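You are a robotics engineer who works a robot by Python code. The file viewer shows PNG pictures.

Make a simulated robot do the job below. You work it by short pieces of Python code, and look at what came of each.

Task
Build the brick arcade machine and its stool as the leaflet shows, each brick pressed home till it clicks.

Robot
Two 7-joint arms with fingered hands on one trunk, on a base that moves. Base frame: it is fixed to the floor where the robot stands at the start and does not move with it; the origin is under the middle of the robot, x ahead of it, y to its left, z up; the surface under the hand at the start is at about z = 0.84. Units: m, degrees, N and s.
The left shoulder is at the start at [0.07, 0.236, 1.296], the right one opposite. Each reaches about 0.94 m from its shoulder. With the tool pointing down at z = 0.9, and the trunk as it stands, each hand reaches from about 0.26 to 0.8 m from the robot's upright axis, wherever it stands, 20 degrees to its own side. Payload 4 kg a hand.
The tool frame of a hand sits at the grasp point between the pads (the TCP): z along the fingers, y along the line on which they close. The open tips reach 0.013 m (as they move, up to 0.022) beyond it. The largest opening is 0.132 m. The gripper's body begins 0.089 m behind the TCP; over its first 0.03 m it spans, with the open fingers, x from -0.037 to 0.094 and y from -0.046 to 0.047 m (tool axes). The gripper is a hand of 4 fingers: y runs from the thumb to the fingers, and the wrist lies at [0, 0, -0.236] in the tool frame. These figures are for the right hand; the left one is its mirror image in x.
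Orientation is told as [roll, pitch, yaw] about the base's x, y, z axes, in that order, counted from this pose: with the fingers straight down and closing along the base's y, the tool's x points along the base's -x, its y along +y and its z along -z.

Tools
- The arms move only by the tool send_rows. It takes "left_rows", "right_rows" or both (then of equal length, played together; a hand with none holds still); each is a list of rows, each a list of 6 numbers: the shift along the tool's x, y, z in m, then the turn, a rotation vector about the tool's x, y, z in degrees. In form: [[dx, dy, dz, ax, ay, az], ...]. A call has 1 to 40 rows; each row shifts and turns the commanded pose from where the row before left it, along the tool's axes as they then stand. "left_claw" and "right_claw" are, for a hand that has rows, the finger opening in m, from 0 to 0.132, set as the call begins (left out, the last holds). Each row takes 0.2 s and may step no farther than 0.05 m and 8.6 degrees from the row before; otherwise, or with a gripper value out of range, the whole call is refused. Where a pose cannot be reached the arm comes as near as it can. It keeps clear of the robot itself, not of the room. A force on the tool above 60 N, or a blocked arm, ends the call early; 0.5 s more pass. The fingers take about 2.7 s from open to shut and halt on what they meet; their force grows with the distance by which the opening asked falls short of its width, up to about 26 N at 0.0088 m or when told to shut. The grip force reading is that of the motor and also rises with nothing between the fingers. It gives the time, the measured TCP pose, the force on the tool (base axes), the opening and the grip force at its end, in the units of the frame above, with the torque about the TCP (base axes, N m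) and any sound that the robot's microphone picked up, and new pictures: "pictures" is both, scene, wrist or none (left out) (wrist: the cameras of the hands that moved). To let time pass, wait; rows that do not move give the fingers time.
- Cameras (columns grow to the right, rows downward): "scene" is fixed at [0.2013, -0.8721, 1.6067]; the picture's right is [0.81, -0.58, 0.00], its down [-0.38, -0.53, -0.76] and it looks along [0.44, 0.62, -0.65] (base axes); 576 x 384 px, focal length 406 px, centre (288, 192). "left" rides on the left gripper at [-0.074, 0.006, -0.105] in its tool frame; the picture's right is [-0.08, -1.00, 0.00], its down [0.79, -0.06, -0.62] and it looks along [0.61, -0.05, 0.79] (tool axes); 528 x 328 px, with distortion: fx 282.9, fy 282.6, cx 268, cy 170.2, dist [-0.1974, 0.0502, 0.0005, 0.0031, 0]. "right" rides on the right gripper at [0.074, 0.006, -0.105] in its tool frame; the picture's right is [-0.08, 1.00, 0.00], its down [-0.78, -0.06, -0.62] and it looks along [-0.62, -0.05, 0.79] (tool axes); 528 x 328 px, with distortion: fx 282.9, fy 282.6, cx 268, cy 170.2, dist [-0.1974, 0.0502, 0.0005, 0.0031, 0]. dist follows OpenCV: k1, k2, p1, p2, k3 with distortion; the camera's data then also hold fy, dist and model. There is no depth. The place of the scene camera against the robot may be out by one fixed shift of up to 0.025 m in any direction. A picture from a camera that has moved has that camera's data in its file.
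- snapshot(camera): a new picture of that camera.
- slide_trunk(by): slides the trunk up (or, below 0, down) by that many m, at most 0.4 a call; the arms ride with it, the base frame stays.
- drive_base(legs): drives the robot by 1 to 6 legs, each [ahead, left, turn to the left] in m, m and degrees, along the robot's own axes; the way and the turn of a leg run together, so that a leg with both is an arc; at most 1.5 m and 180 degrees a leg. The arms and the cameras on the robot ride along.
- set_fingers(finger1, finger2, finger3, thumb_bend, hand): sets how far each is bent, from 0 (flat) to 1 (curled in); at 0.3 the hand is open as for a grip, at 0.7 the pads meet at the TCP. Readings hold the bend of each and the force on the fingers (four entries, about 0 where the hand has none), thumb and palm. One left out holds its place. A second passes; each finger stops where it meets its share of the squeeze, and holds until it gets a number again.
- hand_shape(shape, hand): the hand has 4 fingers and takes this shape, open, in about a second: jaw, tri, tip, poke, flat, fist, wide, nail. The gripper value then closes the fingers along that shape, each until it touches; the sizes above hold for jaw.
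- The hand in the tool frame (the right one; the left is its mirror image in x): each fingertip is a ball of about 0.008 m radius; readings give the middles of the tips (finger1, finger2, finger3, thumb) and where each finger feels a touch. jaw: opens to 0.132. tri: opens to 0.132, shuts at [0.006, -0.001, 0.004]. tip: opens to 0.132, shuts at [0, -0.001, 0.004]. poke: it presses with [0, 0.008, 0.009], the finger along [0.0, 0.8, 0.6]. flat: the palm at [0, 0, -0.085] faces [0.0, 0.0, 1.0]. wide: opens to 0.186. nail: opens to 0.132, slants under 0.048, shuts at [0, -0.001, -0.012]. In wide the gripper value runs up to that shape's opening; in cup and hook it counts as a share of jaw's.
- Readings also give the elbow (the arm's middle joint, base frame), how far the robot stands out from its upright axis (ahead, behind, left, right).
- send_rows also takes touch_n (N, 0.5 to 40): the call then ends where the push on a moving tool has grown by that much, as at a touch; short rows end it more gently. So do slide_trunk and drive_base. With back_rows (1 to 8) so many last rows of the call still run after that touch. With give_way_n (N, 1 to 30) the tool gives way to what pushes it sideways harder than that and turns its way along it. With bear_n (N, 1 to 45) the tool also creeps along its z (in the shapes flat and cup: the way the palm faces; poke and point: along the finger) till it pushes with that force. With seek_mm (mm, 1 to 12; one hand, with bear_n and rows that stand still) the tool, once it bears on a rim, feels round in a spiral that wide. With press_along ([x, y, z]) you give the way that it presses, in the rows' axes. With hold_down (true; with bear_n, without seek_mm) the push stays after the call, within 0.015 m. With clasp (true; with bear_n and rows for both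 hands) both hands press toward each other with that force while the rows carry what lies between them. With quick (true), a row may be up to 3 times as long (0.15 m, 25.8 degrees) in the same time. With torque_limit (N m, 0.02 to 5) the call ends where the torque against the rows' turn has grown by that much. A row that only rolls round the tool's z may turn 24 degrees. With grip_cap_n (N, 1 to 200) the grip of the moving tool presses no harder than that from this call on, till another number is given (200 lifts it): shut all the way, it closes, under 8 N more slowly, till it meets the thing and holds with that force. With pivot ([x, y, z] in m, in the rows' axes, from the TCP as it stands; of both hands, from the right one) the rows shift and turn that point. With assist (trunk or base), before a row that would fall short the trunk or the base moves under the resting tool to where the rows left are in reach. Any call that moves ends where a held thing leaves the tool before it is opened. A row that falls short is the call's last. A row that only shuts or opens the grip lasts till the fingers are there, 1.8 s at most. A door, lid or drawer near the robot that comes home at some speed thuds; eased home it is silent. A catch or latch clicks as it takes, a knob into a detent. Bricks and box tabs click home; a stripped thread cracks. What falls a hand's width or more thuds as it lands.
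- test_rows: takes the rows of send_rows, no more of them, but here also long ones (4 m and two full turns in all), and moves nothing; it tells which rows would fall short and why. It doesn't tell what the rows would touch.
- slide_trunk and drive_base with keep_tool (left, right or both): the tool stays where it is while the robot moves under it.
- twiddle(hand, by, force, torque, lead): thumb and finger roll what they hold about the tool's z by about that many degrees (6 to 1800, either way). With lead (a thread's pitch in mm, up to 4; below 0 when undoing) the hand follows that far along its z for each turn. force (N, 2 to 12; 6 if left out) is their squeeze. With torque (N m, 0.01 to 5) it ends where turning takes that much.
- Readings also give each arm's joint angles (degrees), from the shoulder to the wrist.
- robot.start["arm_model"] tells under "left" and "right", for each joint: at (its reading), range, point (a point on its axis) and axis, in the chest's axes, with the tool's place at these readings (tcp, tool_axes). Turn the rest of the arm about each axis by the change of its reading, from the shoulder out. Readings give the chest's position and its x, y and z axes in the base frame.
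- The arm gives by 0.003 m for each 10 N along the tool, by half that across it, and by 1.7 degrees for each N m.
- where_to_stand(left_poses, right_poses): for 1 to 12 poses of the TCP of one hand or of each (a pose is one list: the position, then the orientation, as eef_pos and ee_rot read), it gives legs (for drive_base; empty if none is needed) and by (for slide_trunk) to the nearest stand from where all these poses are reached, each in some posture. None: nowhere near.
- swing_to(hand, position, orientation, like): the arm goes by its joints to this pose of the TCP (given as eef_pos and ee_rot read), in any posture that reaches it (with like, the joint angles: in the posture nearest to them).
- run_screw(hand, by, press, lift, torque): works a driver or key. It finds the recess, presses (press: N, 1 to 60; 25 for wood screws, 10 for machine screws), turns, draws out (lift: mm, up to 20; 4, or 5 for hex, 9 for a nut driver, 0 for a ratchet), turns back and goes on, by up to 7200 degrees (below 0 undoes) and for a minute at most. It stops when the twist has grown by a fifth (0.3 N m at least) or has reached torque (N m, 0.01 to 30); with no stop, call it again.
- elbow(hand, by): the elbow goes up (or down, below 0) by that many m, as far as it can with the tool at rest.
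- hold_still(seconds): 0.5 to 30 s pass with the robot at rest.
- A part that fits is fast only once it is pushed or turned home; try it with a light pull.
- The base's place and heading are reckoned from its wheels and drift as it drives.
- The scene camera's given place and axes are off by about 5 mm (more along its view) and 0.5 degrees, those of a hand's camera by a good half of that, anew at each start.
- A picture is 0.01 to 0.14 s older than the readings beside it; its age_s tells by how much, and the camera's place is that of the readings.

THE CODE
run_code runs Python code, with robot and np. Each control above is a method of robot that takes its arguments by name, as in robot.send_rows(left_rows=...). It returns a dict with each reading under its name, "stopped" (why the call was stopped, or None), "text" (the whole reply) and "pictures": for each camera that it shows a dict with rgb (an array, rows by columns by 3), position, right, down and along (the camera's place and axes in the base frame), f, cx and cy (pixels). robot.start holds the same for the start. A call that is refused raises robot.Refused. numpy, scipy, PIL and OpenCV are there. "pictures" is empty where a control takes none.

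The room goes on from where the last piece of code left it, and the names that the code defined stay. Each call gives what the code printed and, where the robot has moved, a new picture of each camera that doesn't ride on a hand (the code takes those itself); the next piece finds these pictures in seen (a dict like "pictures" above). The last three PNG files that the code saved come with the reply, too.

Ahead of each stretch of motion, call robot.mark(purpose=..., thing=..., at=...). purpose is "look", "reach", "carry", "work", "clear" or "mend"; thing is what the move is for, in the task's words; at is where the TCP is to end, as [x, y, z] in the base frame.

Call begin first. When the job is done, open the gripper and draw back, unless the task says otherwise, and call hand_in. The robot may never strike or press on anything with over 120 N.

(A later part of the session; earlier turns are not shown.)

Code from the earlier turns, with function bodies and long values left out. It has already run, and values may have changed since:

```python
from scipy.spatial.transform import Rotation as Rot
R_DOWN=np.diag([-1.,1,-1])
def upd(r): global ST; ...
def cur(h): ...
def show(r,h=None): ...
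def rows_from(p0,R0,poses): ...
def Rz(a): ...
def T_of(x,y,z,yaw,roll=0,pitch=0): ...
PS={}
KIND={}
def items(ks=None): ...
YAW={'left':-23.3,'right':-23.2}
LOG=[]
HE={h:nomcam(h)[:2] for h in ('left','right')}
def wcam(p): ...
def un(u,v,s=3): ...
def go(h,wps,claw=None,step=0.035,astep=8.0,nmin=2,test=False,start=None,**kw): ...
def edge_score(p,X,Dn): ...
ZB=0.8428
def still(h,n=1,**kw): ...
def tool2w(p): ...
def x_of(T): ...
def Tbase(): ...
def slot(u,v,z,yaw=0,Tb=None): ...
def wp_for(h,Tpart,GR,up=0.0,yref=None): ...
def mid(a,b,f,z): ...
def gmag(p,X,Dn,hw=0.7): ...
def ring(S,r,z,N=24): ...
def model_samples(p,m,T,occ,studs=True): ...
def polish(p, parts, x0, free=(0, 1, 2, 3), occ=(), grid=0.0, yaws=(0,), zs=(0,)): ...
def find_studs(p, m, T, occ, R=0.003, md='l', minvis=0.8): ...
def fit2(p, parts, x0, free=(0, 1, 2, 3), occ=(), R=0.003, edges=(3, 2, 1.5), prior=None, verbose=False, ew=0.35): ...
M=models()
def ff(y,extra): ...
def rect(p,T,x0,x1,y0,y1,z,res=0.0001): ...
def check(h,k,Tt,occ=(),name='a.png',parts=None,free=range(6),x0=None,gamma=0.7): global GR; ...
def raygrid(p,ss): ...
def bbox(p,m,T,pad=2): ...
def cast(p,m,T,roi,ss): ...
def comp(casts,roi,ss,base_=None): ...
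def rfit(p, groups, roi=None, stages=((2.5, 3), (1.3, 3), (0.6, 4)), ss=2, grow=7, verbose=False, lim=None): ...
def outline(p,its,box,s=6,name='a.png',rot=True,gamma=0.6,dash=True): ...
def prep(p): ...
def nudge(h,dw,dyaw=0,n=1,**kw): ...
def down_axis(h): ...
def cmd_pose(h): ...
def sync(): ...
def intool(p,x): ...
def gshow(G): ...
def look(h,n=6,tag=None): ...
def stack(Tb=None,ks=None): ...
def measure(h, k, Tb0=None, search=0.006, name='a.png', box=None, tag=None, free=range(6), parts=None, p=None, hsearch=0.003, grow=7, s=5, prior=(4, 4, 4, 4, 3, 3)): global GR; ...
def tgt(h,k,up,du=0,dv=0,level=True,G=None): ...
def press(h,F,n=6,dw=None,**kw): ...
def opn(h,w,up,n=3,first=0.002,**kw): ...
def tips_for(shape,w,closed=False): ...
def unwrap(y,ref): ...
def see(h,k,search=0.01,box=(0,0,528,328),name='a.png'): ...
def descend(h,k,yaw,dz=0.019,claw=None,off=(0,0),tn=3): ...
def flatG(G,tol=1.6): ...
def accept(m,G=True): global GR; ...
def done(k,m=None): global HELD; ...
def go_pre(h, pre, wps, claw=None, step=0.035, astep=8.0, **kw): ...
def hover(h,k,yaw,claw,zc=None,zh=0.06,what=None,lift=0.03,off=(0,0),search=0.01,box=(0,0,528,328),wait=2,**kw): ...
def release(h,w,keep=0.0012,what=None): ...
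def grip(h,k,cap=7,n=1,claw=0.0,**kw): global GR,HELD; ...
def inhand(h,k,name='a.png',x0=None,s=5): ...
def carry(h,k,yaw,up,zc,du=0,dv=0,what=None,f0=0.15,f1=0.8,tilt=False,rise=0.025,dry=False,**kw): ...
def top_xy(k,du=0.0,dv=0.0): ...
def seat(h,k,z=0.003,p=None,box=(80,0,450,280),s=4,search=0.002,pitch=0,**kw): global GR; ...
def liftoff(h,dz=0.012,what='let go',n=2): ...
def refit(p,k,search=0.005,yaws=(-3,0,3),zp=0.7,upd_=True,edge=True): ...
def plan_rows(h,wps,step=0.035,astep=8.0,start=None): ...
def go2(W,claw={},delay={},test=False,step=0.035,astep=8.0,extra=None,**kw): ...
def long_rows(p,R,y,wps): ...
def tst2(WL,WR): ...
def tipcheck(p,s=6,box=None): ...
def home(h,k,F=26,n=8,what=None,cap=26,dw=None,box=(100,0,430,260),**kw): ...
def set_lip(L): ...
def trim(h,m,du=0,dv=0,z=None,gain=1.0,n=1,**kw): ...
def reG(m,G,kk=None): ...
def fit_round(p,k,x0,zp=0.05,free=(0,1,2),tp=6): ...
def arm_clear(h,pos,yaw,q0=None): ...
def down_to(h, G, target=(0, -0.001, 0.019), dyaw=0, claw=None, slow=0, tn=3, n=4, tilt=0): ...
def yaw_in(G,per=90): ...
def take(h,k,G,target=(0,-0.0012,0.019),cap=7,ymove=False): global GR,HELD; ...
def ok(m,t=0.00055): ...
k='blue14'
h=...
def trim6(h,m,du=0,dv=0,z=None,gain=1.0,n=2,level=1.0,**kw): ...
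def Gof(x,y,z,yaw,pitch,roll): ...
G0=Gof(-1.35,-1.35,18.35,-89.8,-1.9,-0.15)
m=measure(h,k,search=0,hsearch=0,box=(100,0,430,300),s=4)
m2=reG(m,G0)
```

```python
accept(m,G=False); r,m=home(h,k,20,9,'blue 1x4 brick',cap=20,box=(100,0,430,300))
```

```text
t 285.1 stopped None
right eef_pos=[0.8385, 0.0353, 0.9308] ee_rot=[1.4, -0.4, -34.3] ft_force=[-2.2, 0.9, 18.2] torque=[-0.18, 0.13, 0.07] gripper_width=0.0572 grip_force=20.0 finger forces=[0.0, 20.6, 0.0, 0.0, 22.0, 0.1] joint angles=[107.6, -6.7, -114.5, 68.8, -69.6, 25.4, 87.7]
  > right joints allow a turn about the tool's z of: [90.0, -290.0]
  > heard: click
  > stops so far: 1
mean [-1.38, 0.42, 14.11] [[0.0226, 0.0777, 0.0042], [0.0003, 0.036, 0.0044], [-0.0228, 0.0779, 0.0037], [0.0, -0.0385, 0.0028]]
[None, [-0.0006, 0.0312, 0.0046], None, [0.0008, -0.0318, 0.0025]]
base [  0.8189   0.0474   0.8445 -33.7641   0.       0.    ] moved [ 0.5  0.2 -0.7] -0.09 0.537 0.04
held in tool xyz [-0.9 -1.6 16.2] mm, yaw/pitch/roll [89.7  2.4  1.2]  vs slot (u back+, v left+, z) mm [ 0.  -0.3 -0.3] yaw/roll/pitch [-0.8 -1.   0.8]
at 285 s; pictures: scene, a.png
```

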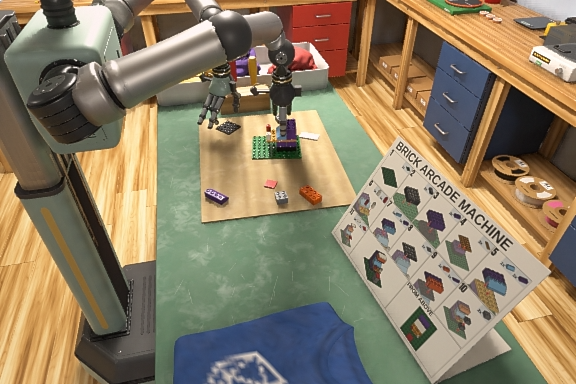

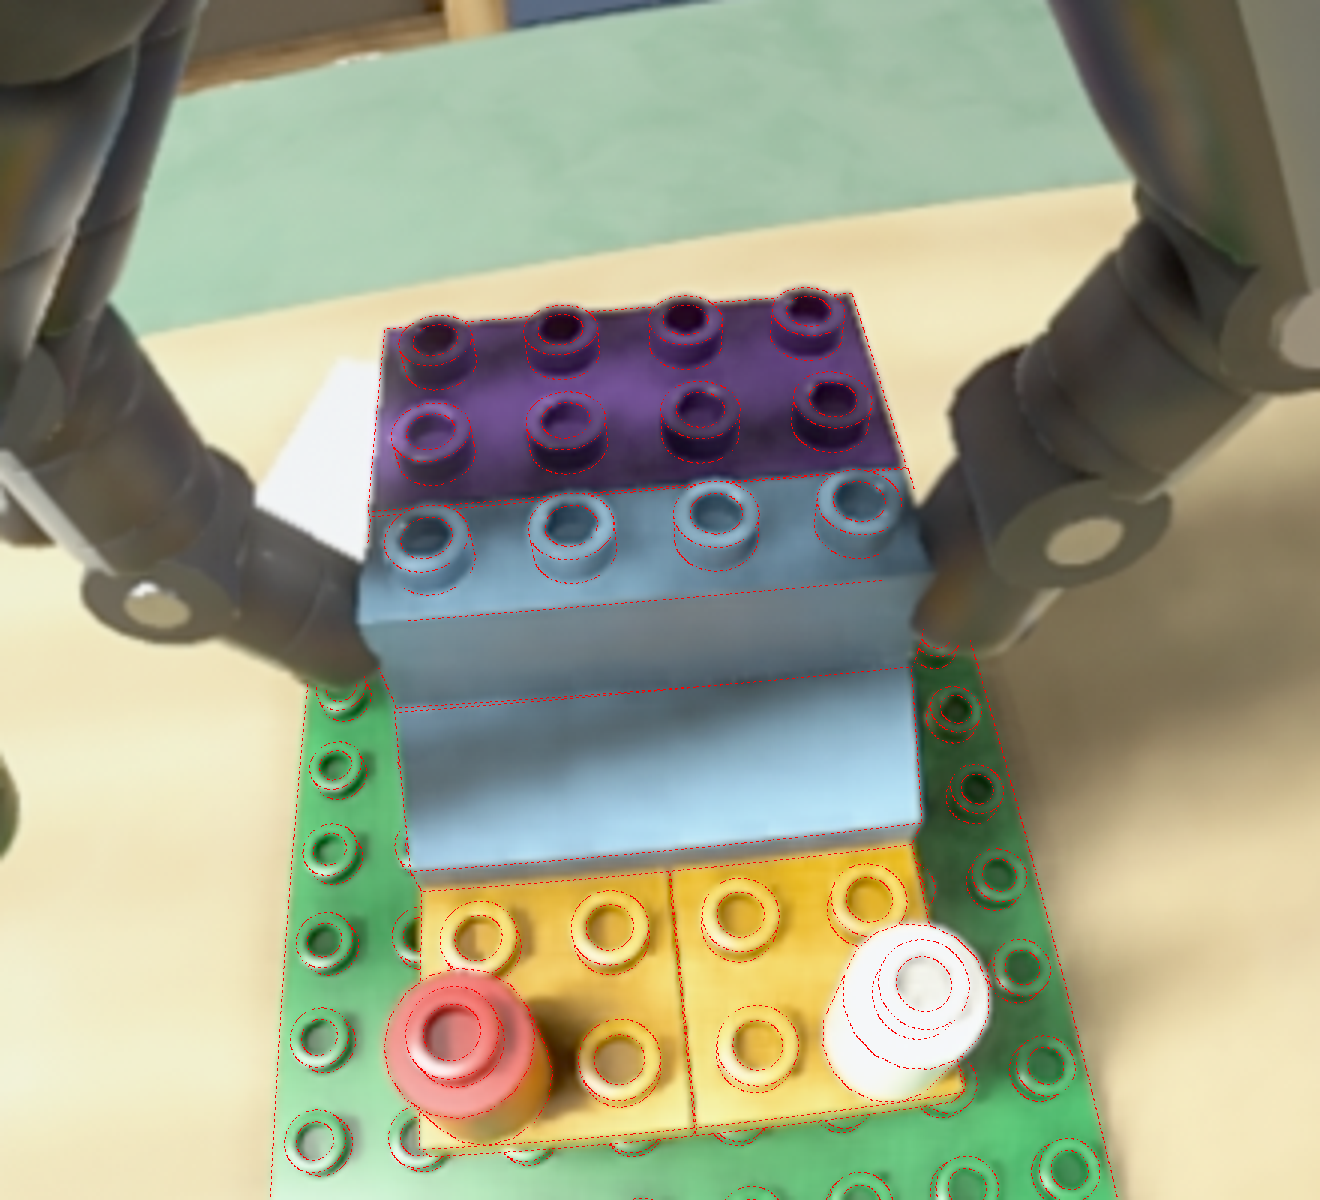

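```python
done(k,m); release(h,0.078,what='blue 1x4 brick')
k='psl'; P=PS[k]
b=np.r_[cur('right')[0],YAW['right'],0,0]; w2=np.array([P[0],P[1],ZB+0.06,19.5,0,0])
robot.mark(purpose='clear',thing='make room; wait over the purple slope',at=[float(P[0]),float(P[1]),ZB+0.06])
r=go('right',[mid(b,w2,0,b[2]+0.028),mid(b,w2,0.25,0.968),mid(b,w2,0.75,0.94),w2]); show(r,'right')
h='left'; k='blk44'; p=look(h,tag='see blk44'); refit(p,k,0.004,zp=3)
outline(wcam(p),items([j for j in PS]),(0,0,528,328),3,'a.png',gamma=0.7)
```

```text
t 287.3 stopped None
right eef_pos=[0.8406, 0.0361, 0.9323] ee_rot=[1.7, 0.0, -34.4] ft_force=[0.4, 1.3, 0.6] torque=[0.01, 0.0, 0.01] gripper_width=0.0805 grip_force=0.0 finger forces=[0.0, 0.0, 0.0, 0.0, 0.0, 0.1] joint angles=[107.8, -6.3, -114.0, 69.3, -69.7, 25.3, 87.8]
  > right joints allow a turn about the tool's z of: [90.0, -290.0]
  > stops so far: 1
[[0.0233, 0.0801, 0.0017], [0.0002, 0.0411, 0.0051], [-0.0225, 0.0796, 0.0021], [-0.0003, -0.0439, 0.0039]]
t 290.3 stopped None
right eef_pos=[0.5391, -0.0641, 0.9006] ee_rot=[-0.3, -0.1, 19.9] ft_force=[0.3, 1.1, 1.0] torque=[0.0, -0.03, -0.01] gripper_width=0.0778 grip_force=0.1 finger forces=[0.0, 0.1, 0.0, 0.0, 0.0, 0.1] joint angles=[115.3, 30.4, -118.1, 141.9, -64.5, 2.0, 63.4]
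  > right joints allow a turn about the tool's z of: [110.0, -230.0]
  > stops so far: 1
blk44 edge [ 0.7539  0.2475  0.8428 18.0231] render [ 0.7539  0.2474  0.8426 18.0784] moved [ 0.8 -1.  -0.2] 0.441 0.12 | in tool xyz [ 1.8 -0.5 55. ] mm, yaw/pitch/roll [-90.1   0.1   0.1]
at 290 s; pictures: scene, a.png
```

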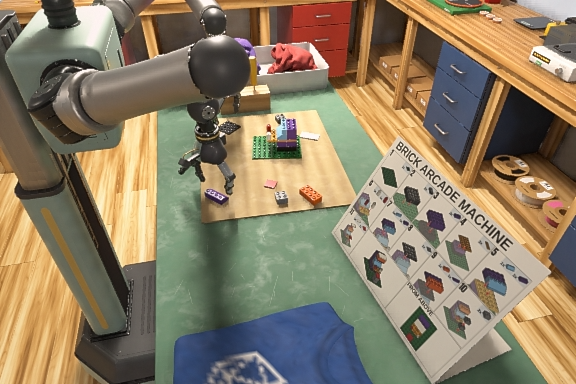

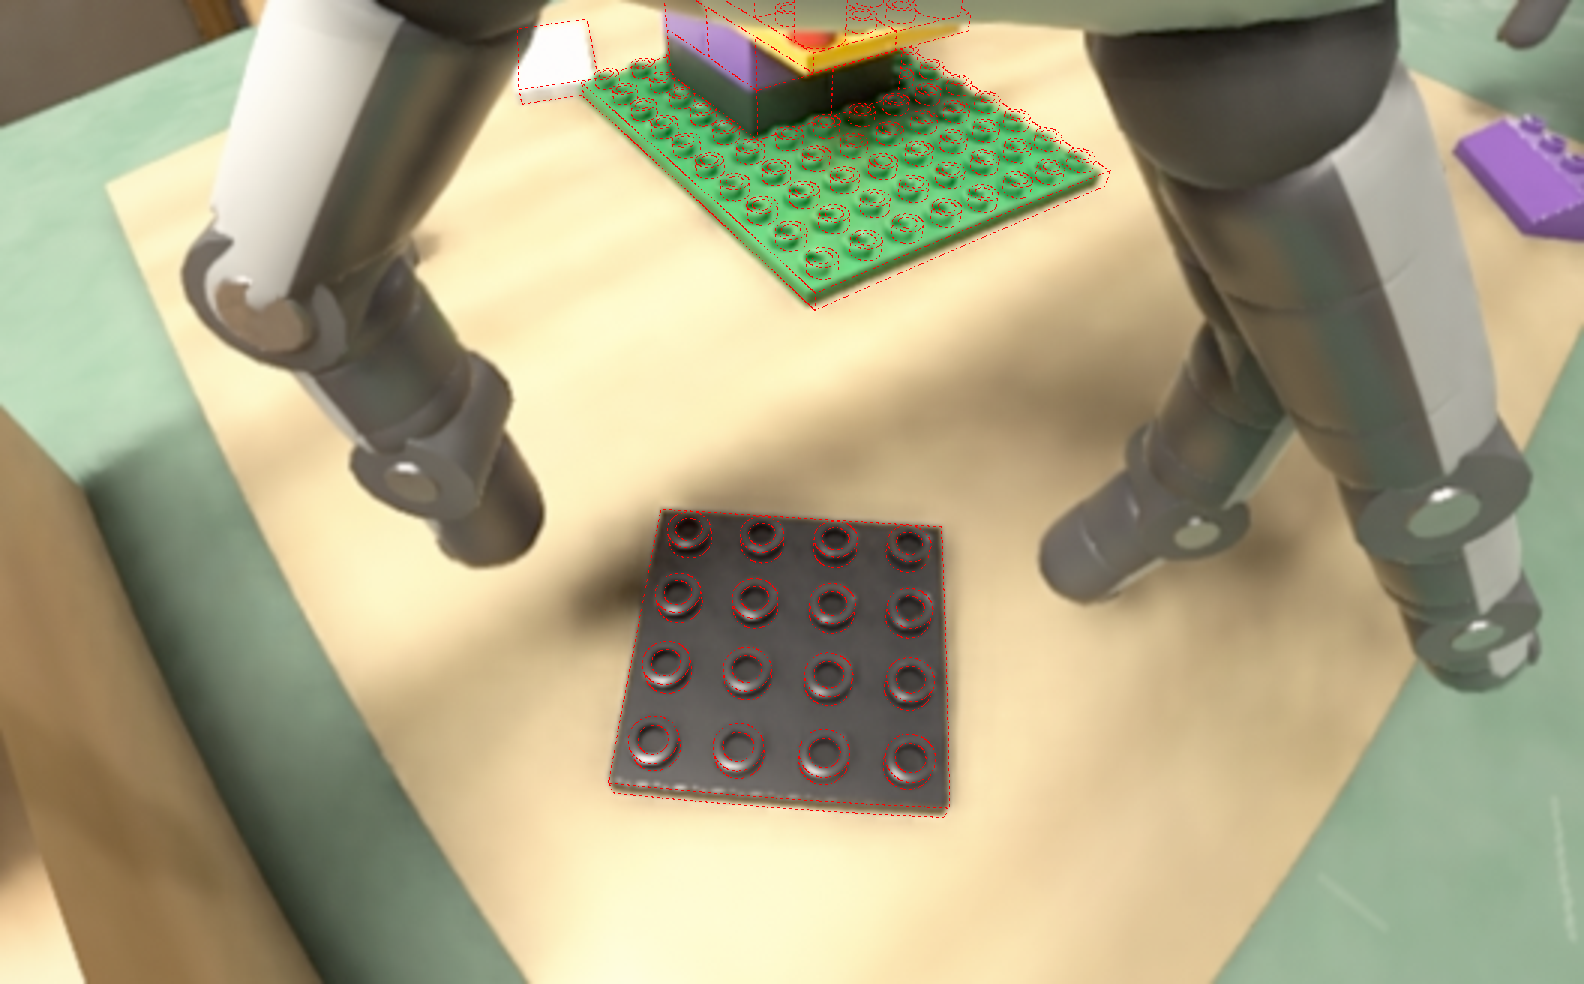

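```python
robot.mark(purpose='reach',thing='black 4x4 plate',at=[float(PS[k][0]),float(PS[k][1]),ZB+0.014])
G=intool(p,PS[k]); r=down_to(h,G,(0,-0.0012,0.0175),yaw_in(G),claw=0.074,tilt=-1.0)
r=press(h,6,6); print(r.get(h+'_touch'))
p=look(h,tag='see blk44'); refit(p,k,0.003,zp=3); G=intool(p,PS[k])
outline(wcam(p),items([k]),(90,20,440,260),4,'a.png',gamma=0.7)
```

```text
t 292.7 stopped stopped in row 4 (left hand): the force on the tool changed by as much as was asked; the commanded pose now lies on the row's line, as far along as the tool got
left eef_pos=[0.7508, 0.2473, 0.86] ee_rot=[0.6, -0.1, 108.2] ft_force=[-0.6, 0.0, 1.2] torque=[0.02, 0.0, 0.03] gripper_width=0.0734 grip_force=0.2 finger forces=[0.1, 0.0, 0.0, 0.0, 0.4, 0.1] joint angles=[111.3, 48.1, -125.5, 128.4, -66.1, -0.1, 27.3]
  > left joints allow a turn about the tool's z of: [200.0, -140.0]
  > stops so far: 1
  > stopped in row 4 (left hand): the force on the tool changed by as much as was asked; the commanded pose now lies on the row's line, as far along as the tool got
t 294.2 stopped None
left eef_pos=[0.7506, 0.2474, 0.8596] ee_rot=[0.6, 0.2, 107.8] ft_force=[-0.4, 2.5, 6.0] torque=[0.07, -0.16, 0.08] gripper_width=0.0729 grip_force=0.0 finger forces=[0.0, 1.8, 0.0, 0.0, 5.0, 0.0] joint angles=[111.2, 48.4, -125.5, 128.4, -65.9, -0.3, 26.7]
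  > left joints allow a turn about the tool's z of: [200.0, -140.0]
  > stops so far: 1
mean [-1.04, 1.71, 5.76] [[-0.0233, 0.096, -0.0054], [0.0006, 0.0451, 0.0047], [0.0226, 0.1022, -0.0111], [-0.0006, -0.0473, 0.0034]]
[None, [-0.0011, 0.0463, 0.0146], None, [-0.0002, -0.0512, 0.0126]]
blk44 edge [ 0.7541  0.2477  0.8426 18.0209] render [ 0.754   0.2478  0.843  17.9332] moved [0.1 0.4 0.4] 0.474 0.04 | in tool xyz [ 0.6 -3.6 16.6] mm, yaw/pitch/roll [-89.9  -0.6   0.2]
at 294 s; pictures: scene, a.png
```

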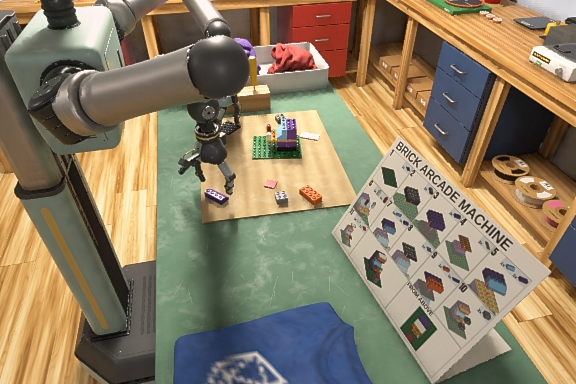

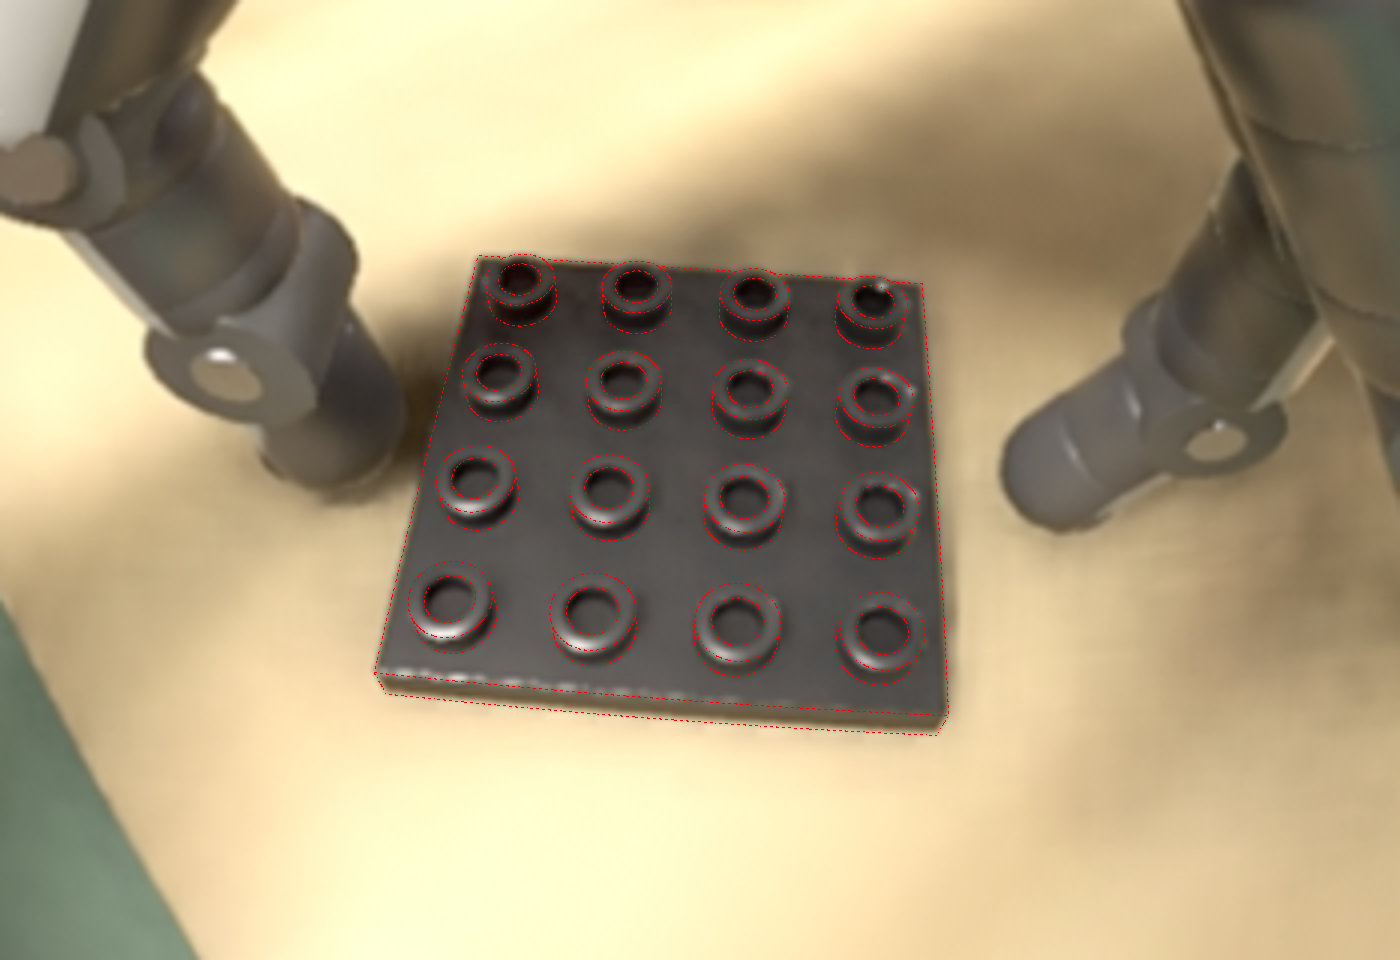

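```python
HE['left']=(HE['left'][0]+np.array([0,0,-0.0028]),HE['left'][1]); PS[k][2]+=0.0028
r=grip(h,k,cap=5,n=8,bear_n=4)
```

```text
t 296.3 stopped None
left eef_pos=[0.753, 0.2472, 0.8602] ee_rot=[0.7, 0.2, 107.7] ft_force=[1.0, 0.3, 5.0] torque=[0.03, -0.13, 0.02] gripper_width=0.0572 grip_force=5.3 finger forces=[0.1, 3.8, 0.1, 0.0, 5.9, 0.0] joint angles=[111.3, 48.5, -125.4, 128.3, -66.0, -0.1, 26.3]
  > left joints allow a turn about the tool's z of: [200.0, -140.0]
  > stops so far: 1
[[-0.0239, 0.088, -0.0006], [-0.0001, 0.033, 0.005], [0.0226, 0.089, -0.0016], [-0.0004, -0.0428, 0.0045]] [None, [-0.0001, 0.028, 0.009], None, [-0.0009, -0.0397, 0.0089]]
gripped in tool xyz [-0.  -5.  14.4] mm, yaw/pitch/roll [-89.8  -0.7   0.2] 0.468
at 296 s; pictures: scene, b.png
```

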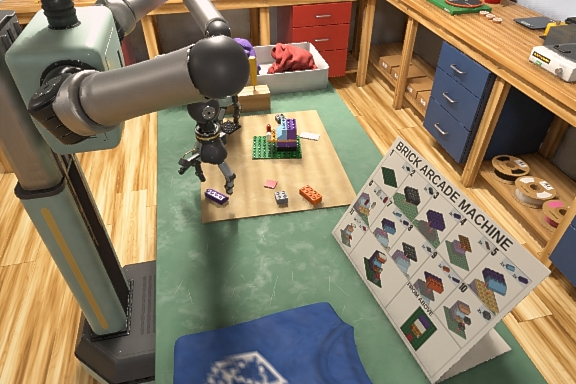

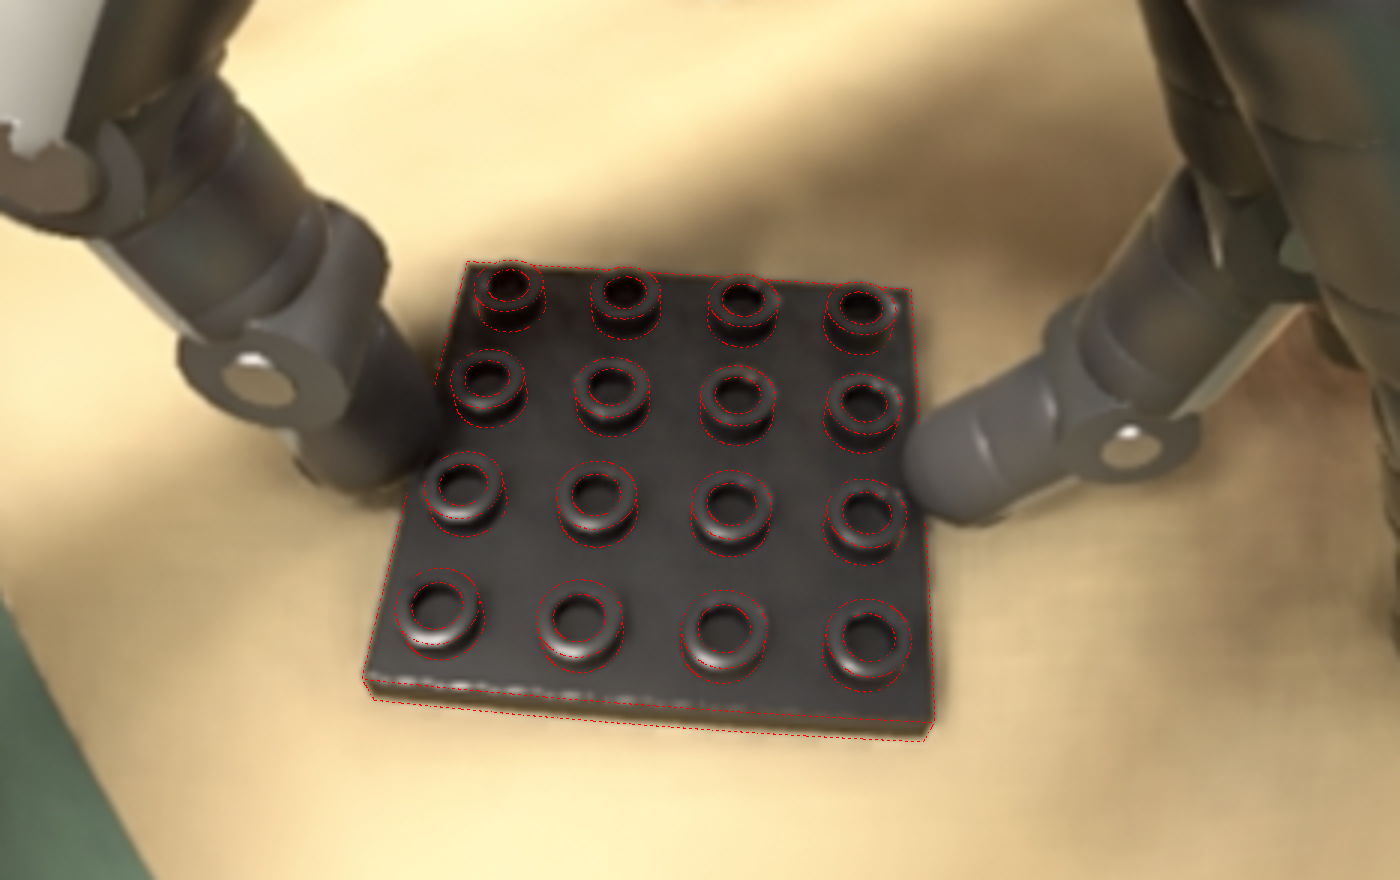

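```python
w=top_xy(k); robot.mark(purpose='carry',thing='black 4x4 plate',at=[float(w[0]),float(w[1]),float(w[2]+0.018)])
r=nudge(h,[0,0,0.015],n=3); show(r,h); print(r[h+'_fingertips'],r.get(h+'_touch'))
if not r['stopped']: p,G=inhand(h,k,s=4)
```

```text
t 297.6 stopped stopped in row 3 (left hand): the held thing left the tool; the commanded pose is now the measured one
left eef_pos=[0.7502, 0.2449, 0.874] ee_rot=[0.7, 0.2, 107.7] ft_force=[-0.2, 0.2, 0.0] torque=[0.02, -0.01, 0.02] gripper_width=0.031 grip_force=0.2 finger forces=[0.0, 0.0, 0.0, 0.1, 0.1, 0.0] joint angles=[112.8, 48.9, -124.4, 129.5, -67.2, 1.5, 27.4]
  > left joints allow a turn about the tool's z of: [200.0, -140.0]
  > stops so far: 1
  > stopped in row 3 (left hand): the held thing left the tool; the commanded pose is now the measured one
[[-0.0231, 0.1019, -0.0117], [-0.0001, 0.0191, 0.0048], [0.0228, 0.1024, -0.0124], [0.0005, -0.0283, 0.0033]] None
at 298 s; pictures: scene
```

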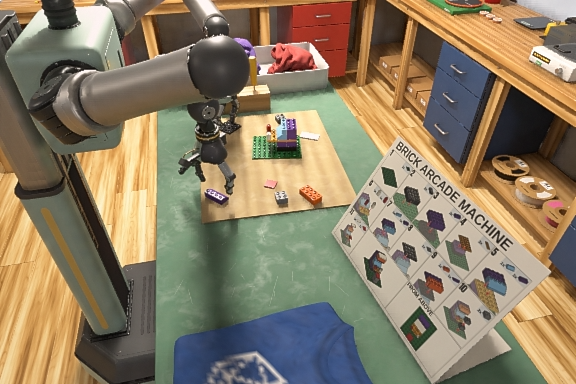

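```python
HELD=set(); robot.mark(purpose='mend',thing='black 4x4 plate',at=[float(PS[k][0]),float(PS[k][1]),0.86])
R=cur(h)[1]; up=[float(v) for v in R.T@[0,0,0.002]]
r=upd(robot.send_rows(left_rows=[up+[0,0,0]]+[[0]*6]*6,left_claw=0.072)); show(r,h); print(r[h+'_fingertips'])
p=look(h,tag='see blk44'); refit(p,k,0.005,zp=3); G=intool(p,PS[k])
outline(wcam(p),items([k]),(90,20,440,260),4,'a.png',gamma=0.7)
```

```text
t 299.8 stopped None
left eef_pos=[0.7488, 0.2452, 0.8746] ee_rot=[0.7, 0.2, 107.7] ft_force=[0.5, -0.3, 0.3] torque=[0.0, 0.04, 0.0] gripper_width=0.0704 grip_force=0.1 finger forces=[0.1, 0.0, 0.0, 0.1, 0.1, 0.1] joint angles=[113.0, 49.0, -124.2, 129.7, -67.4, 1.7, 27.5]
  > left joints allow a turn about the tool's z of: [200.0, -140.0]
  > stops so far: 1
[[-0.023, 0.1018, -0.0119], [-0.0005, 0.0431, 0.0047], [0.0224, 0.1033, -0.0118], [0.0001, -0.0449, 0.0031]]
blk44 edge [ 0.7573  0.2481  0.8458 17.7412] render [ 0.7574  0.2478  0.8453 17.7689] moved [ 3.3  0.  -0.4] 0.472 0.09 | in tool xyz [-0.  -9.3 29.2] mm, yaw/pitch/roll [-89.9  -0.7   0.2]
at 300 s; pictures: scene, a.png
```

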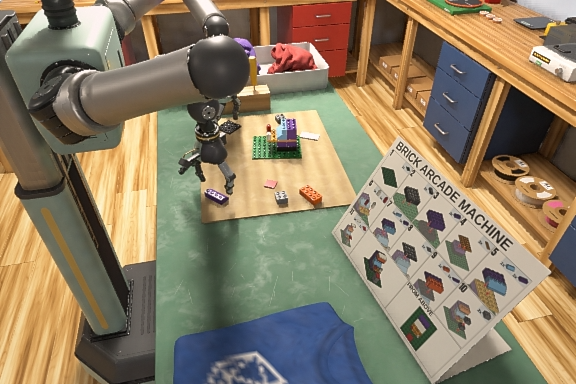

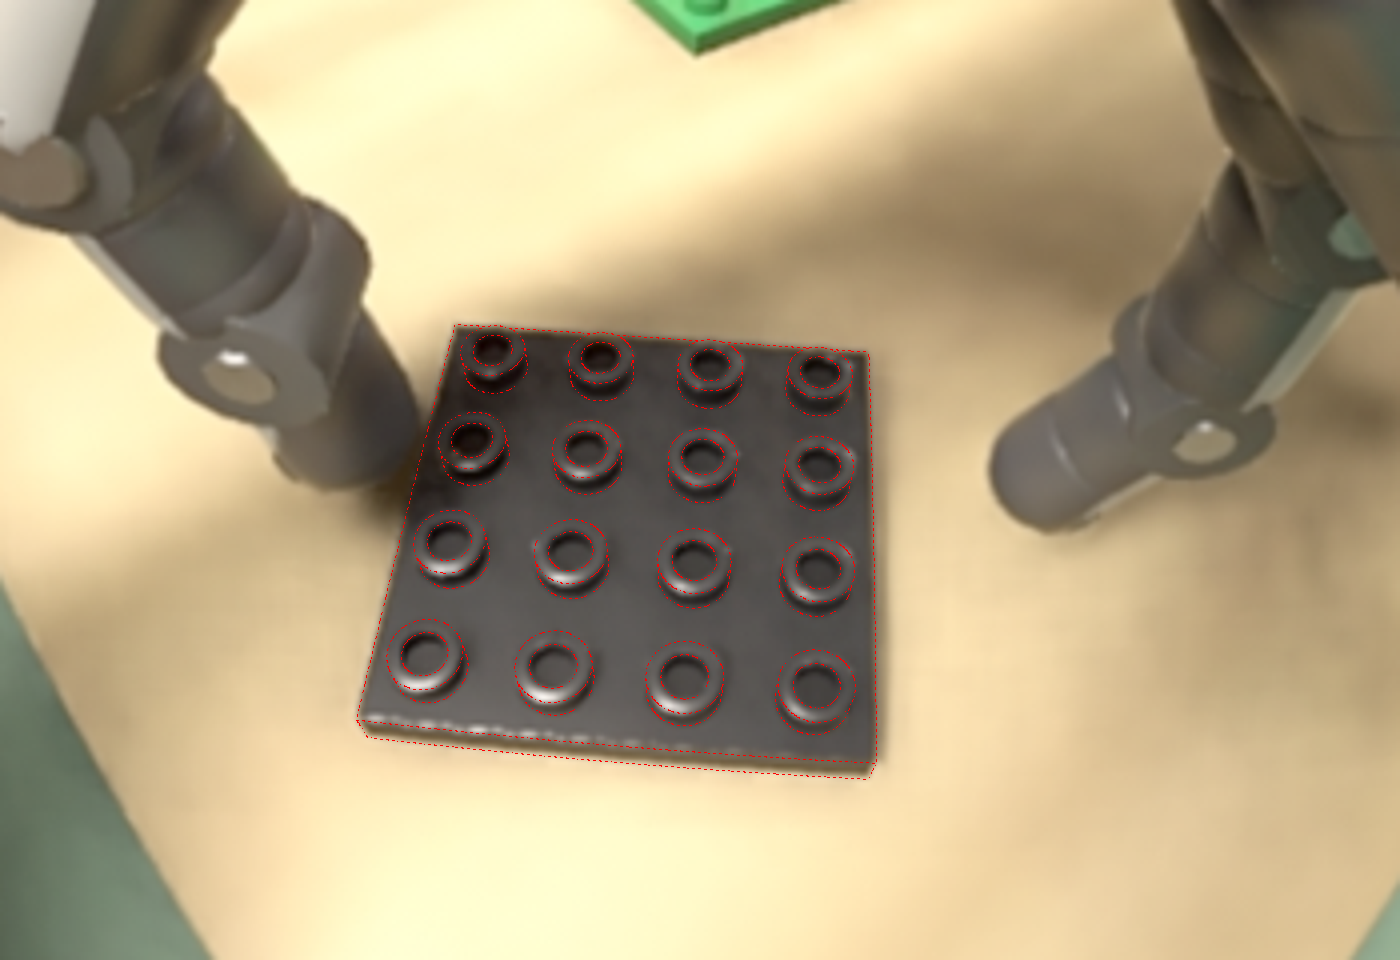

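```python
rows=[[0,-0.0052,0.001,0,0,0],[0,-0.0028,0.004,0,0,0],[0,0,0.005,0,0,0],[0,0,0.004,0,0,0]]
r=upd(robot.send_rows(left_rows=rows,touch_n=3)); show(r,h)
r=press(h,4,4); print(r.get(h+'_touch'))
p=look(h,tag='see blk44'); refit(p,k,0.003,zp=3); G=intool(p,PS[k])
if abs(G[1,3]+0.001)<0.0035 and G[2,3]<0.0155: r=grip(h,k,cap=9,n=9,bear_n=3)
```

```text
t 301.0 stopped None
left eef_pos=[0.7573, 0.2491, 0.8613] ee_rot=[0.7, 0.1, 107.7] ft_force=[0.4, 0.2, -0.4] torque=[-0.01, 0.0, -0.02] gripper_width=0.0704 grip_force=0.1 finger forces=[0.0, 0.0, 0.0, 0.0, 0.0, 0.0] joint angles=[111.1, 49.1, -124.9, 127.7, -66.5, 0.3, 25.3]
  > left joints allow a turn about the tool's z of: [200.0, -150.0]
  > stops so far: 1
t 302.1 stopped None
left eef_pos=[0.7567, 0.2471, 0.8603] ee_rot=[0.7, 0.1, 107.7] ft_force=[-0.2, 1.6, 4.0] torque=[0.05, -0.1, 0.03] gripper_width=0.0705 grip_force=0.0 finger forces=[0.0, 1.2, 0.0, 0.0, 3.0, 0.0] joint angles=[110.8, 48.9, -125.0, 127.5, -66.4, -0.1, 25.5]
  > left joints allow a turn about the tool's z of: [200.0, -150.0]
  > stops so far: 1
mean [-0.58, 0.56, 2.52] [[-0.023, 0.1018, -0.0119], [-0.0003, 0.0438, 0.0048], [0.0224, 0.1033, -0.0118], [0.0001, -0.0449, 0.0031]]
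[None, [-0.0006, 0.0451, 0.0137], None, [-0.0007, -0.05, 0.0134]]
blk44 edge [ 0.758   0.247   0.8453 17.8108] render [ 0.7578  0.2474  0.8463 17.6828] moved [ 0.4 -0.5  0.9] 0.48 0.03 | in tool xyz [ 0.1 -1.3 14. ] mm, yaw/pitch/roll [-90.   -0.7   0.1]
t 304.1 stopped None
left eef_pos=[0.7577, 0.2469, 0.86] ee_rot=[0.7, 0.3, 107.8] ft_force=[0.2, 0.7, 4.6] torque=[0.01, -0.03, 0.01] gripper_width=0.0562 grip_force=5.0 finger forces=[0.0, 4.3, 0.0, 0.0, 5.2, 0.1] joint angles=[110.9, 48.9, -124.9, 127.5, -66.4, 0.0, 25.4]
  > left joints allow a turn about the tool's z of: [200.0, -150.0]
  > stops so far: 1
[[-0.0229, 0.0906, -0.0041], [0.0, 0.0349, 0.005], [0.0237, 0.0906, -0.0028], [0.0005, -0.0391, 0.0024]] [None, [-0.0001, 0.0302, 0.0086], None, [-0.0002, -0.0335, 0.0079]]
gripped in tool xyz [-1.  -2.6 14.6] mm, yaw/pitch/roll [-89.8  -0.7   0.3] 0.469
at 304 s; pictures: scene, b.png
```

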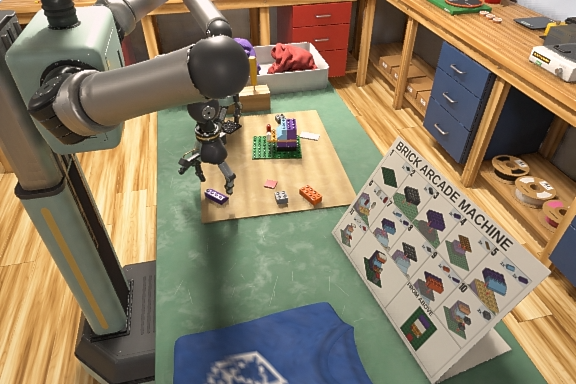

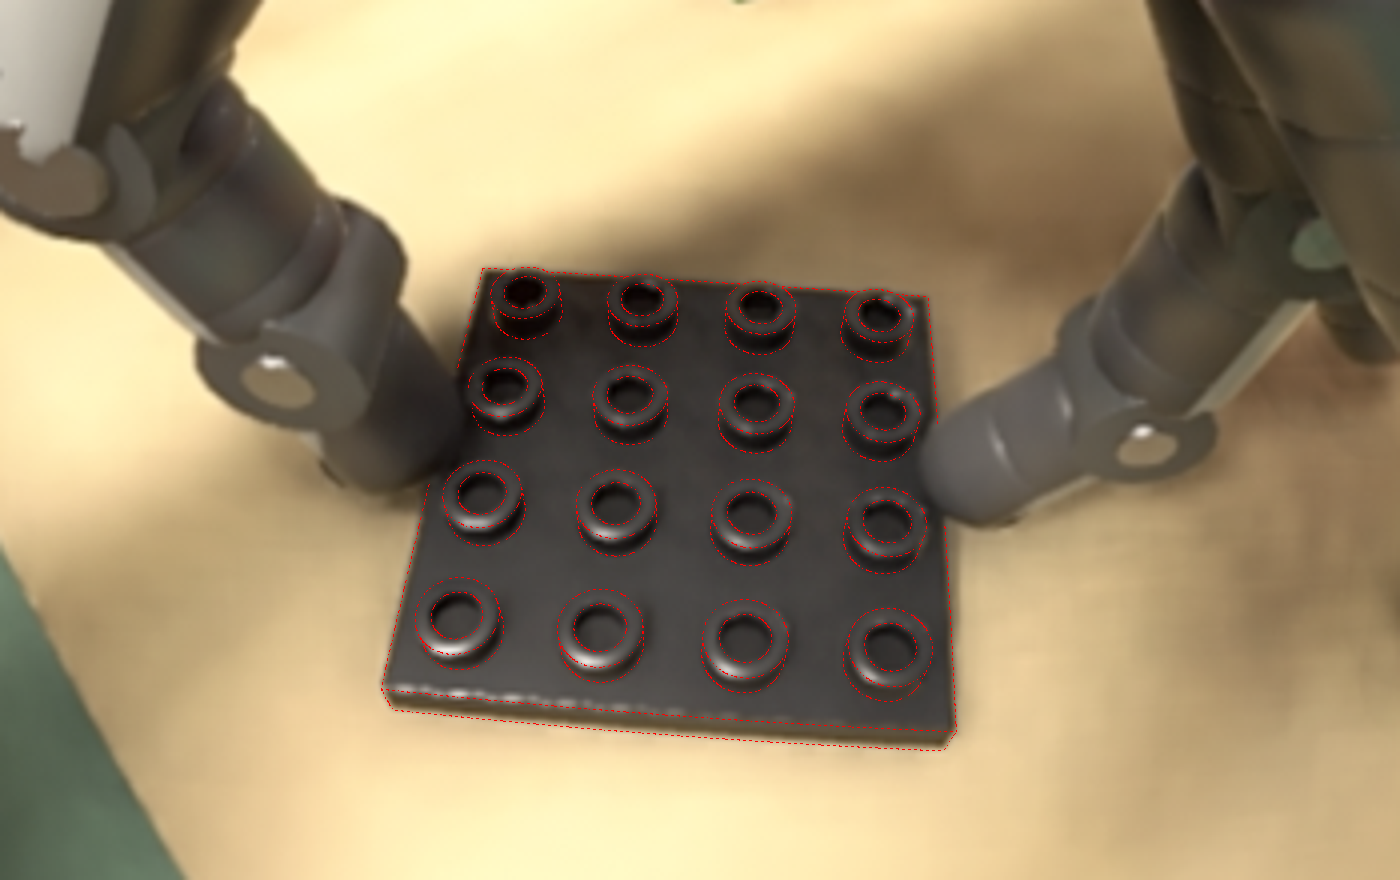

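```python
d=np.array(down_axis(h)); rows=[[float(v) for v in -d*u]+[0,0,0] for u in (0.0022,0.002)]+[[0]*6]*6
r=upd(robot.send_rows(left_rows=rows)); show(r,h); print(r[h+'_fingertips'],r.get(h+'_touch'))
p,G=inhand(h,k,s=4)
```

```text
t 306.0 stopped None
left eef_pos=[0.7558, 0.2483, 0.8642] ee_rot=[0.7, 0.2, 107.8] ft_force=[-1.0, -0.6, 3.2] torque=[0.02, -0.03, -0.02] gripper_width=0.0464 grip_force=9.3 finger forces=[0.0, 6.5, 0.0, 0.0, 6.1, 0.0] joint angles=[111.5, 49.3, -124.6, 128.0, -66.9, 0.5, 25.6]
  > left joints allow a turn about the tool's z of: [200.0, -150.0]
  > stops so far: 1
[[-0.0238, 0.0777, 0.0042], [0.0001, 0.0307, 0.0044], [0.023, 0.0821, 0.0017], [0.001, -0.0338, 0.0032]] [None, [-0.0015, 0.029, 0.014], None, [0.0005, -0.0309, 0.0096]]
in hand in tool xyz [ 0.3 -3.4 19. ] mm, yaw/pitch/roll [-90.3  -0.6   0.3] 0.465 0.04 z over board 0.0023
at 306 s; pictures: scene, a.png
```

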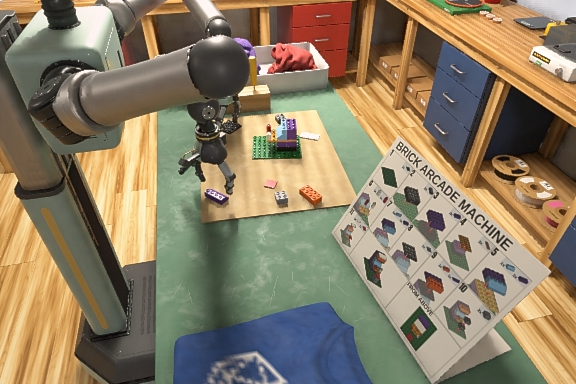

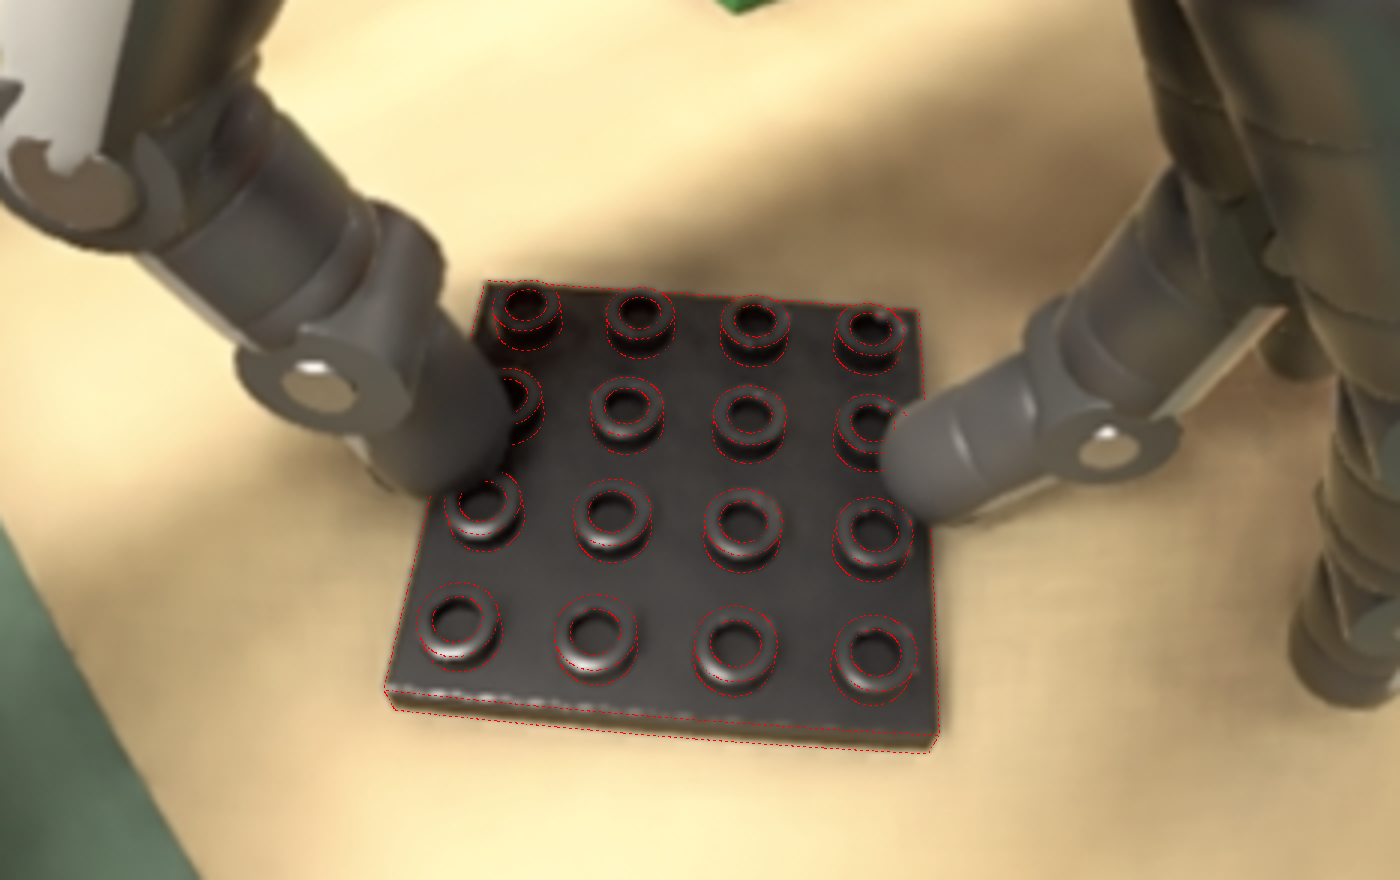

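```python
robot.mark(purpose='carry',thing='black 4x4 plate',at=[float(w[0]),float(w[1]),float(w[2]+0.02)])
d=np.array(down_axis(h)); rows=[[float(v) for v in -d*u]+[0,0,0] for u in (0.0008,0.0008,0.0008,0.0008,0.0008,0.0008,0.001,0.0015,0.002,0.002)]
r=upd(robot.send_rows(left_rows=rows,grip_cap_n=5)); show(r,h); print(r[h+'_fingertips'],r.get(h+'_touch'))
GR=G.copy()
if not r['stopped']: p,G=inhand(h,k,s=4,x0=x_of(np.block([[cur(h)[1],cur(h)[0][:,None]],[np.zeros((1,3)),1]])@Gof(0.3,-6,21,-90.3,5,0.3)))
```

```text
t 308.3 stopped None
left eef_pos=[0.7558, 0.2483, 0.8733] ee_rot=[0.7, 0.2, 107.7] ft_force=[0.7, 0.5, -0.3] torque=[0.0, -0.01, -0.03] gripper_width=0.0423 grip_force=5.5 finger forces=[0.1, 1.2, 0.0, 0.0, 1.4, 0.0] joint angles=[112.6, 49.6, -123.9, 128.4, -67.9, 2.0, 25.8]
  > left joints allow a turn about the tool's z of: [200.0, -140.0]
  > stops so far: 1
[[-0.0226, 0.0803, 0.0024], [-0.0003, 0.0266, 0.0038], [0.023, 0.0821, 0.0017], [-0.001, -0.0321, 0.0019]] [None, [-0.001, 0.0251, 0.0135], None, [0.0, -0.0341, 0.0125]]
in hand in tool xyz [ 0.1 -7.  20.9] mm, yaw/pitch/roll [-90.3   4.    0.4] 0.53 0.08 z over board 0.0095
at 308 s; pictures: scene, a.png
```

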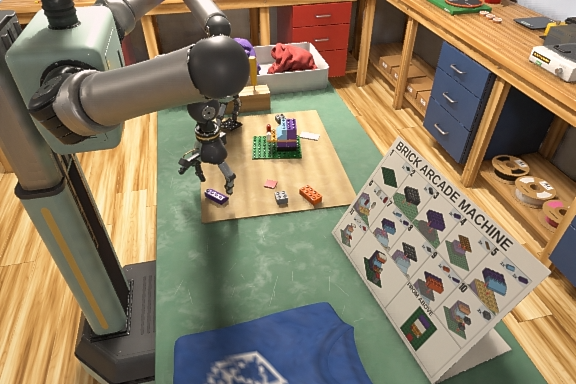

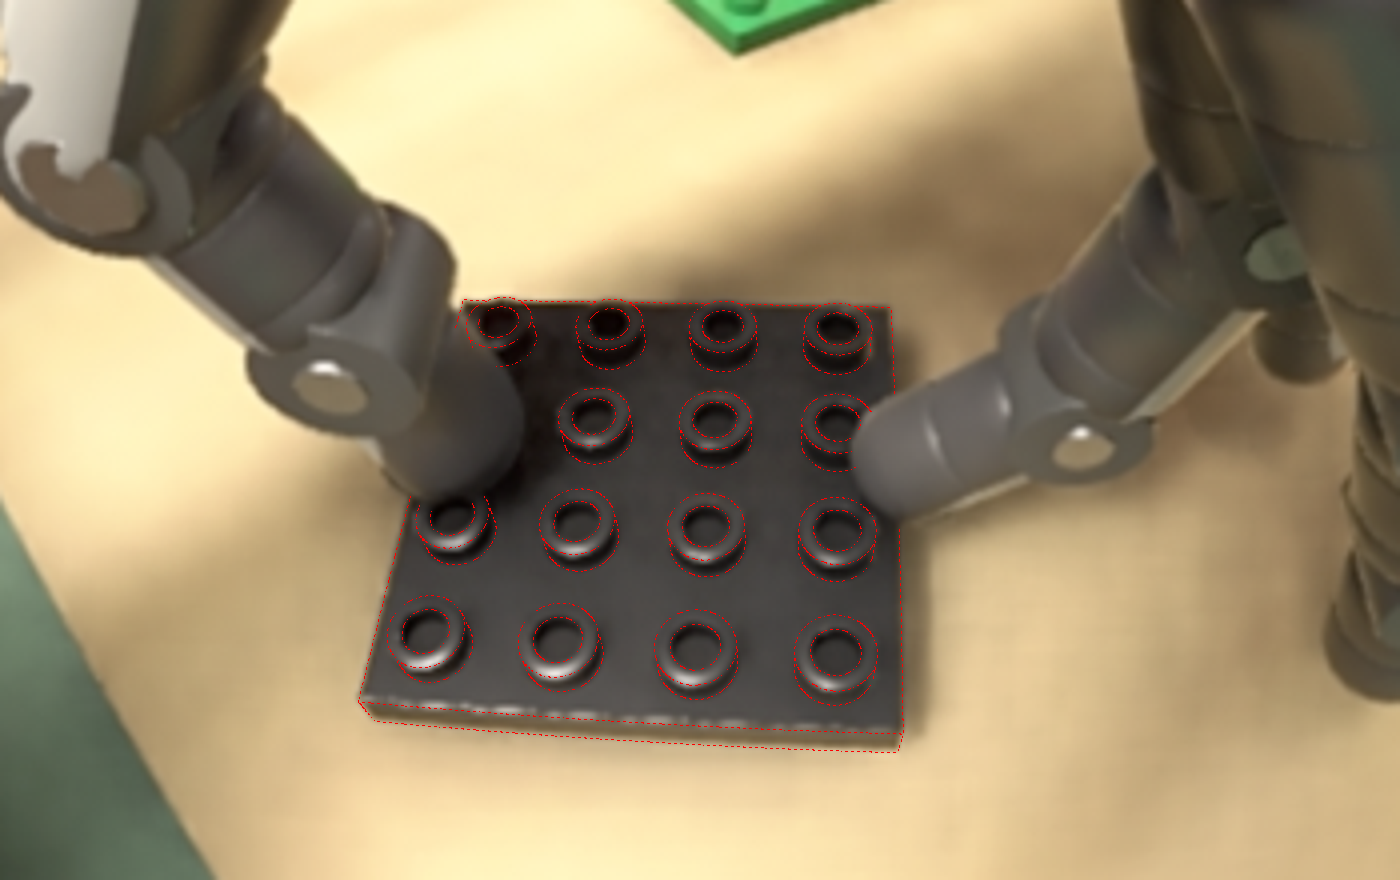

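```python
GR=G.copy(); r=upd(robot.hold_still(seconds=1.5)); print(r[h+'_fingertips'],r.get(h+'_touch'),r[h+'_finger forces'],r[h+'_gripper_width'])
p2,G2=inhand(h,k,s=4)
print(np.abs(p2['f32']/p2['f32'].mean()-p['f32']/p['f32'].mean())[60:220,180:360].mean())
```

```text
[[-0.0226, 0.0803, 0.0024], [-0.0003, 0.0266, 0.0038], [0.023, 0.0821, 0.0017], [-0.001, -0.0321, 0.0019]] [None, [-0.0014, 0.0248, 0.012], None, [-0.0006, -0.0336, 0.0133]] [0.0, 1.2, 0.0, 0.1, 1.4, 0.1] 0.0423
in hand in tool xyz [ 0.1 -7.  20.8] mm, yaw/pitch/roll [-90.3   4.    0.4] 0.536 0.09 z over board 0.0095
0.007950693
at 310 s; pictures: scene, a.png
```

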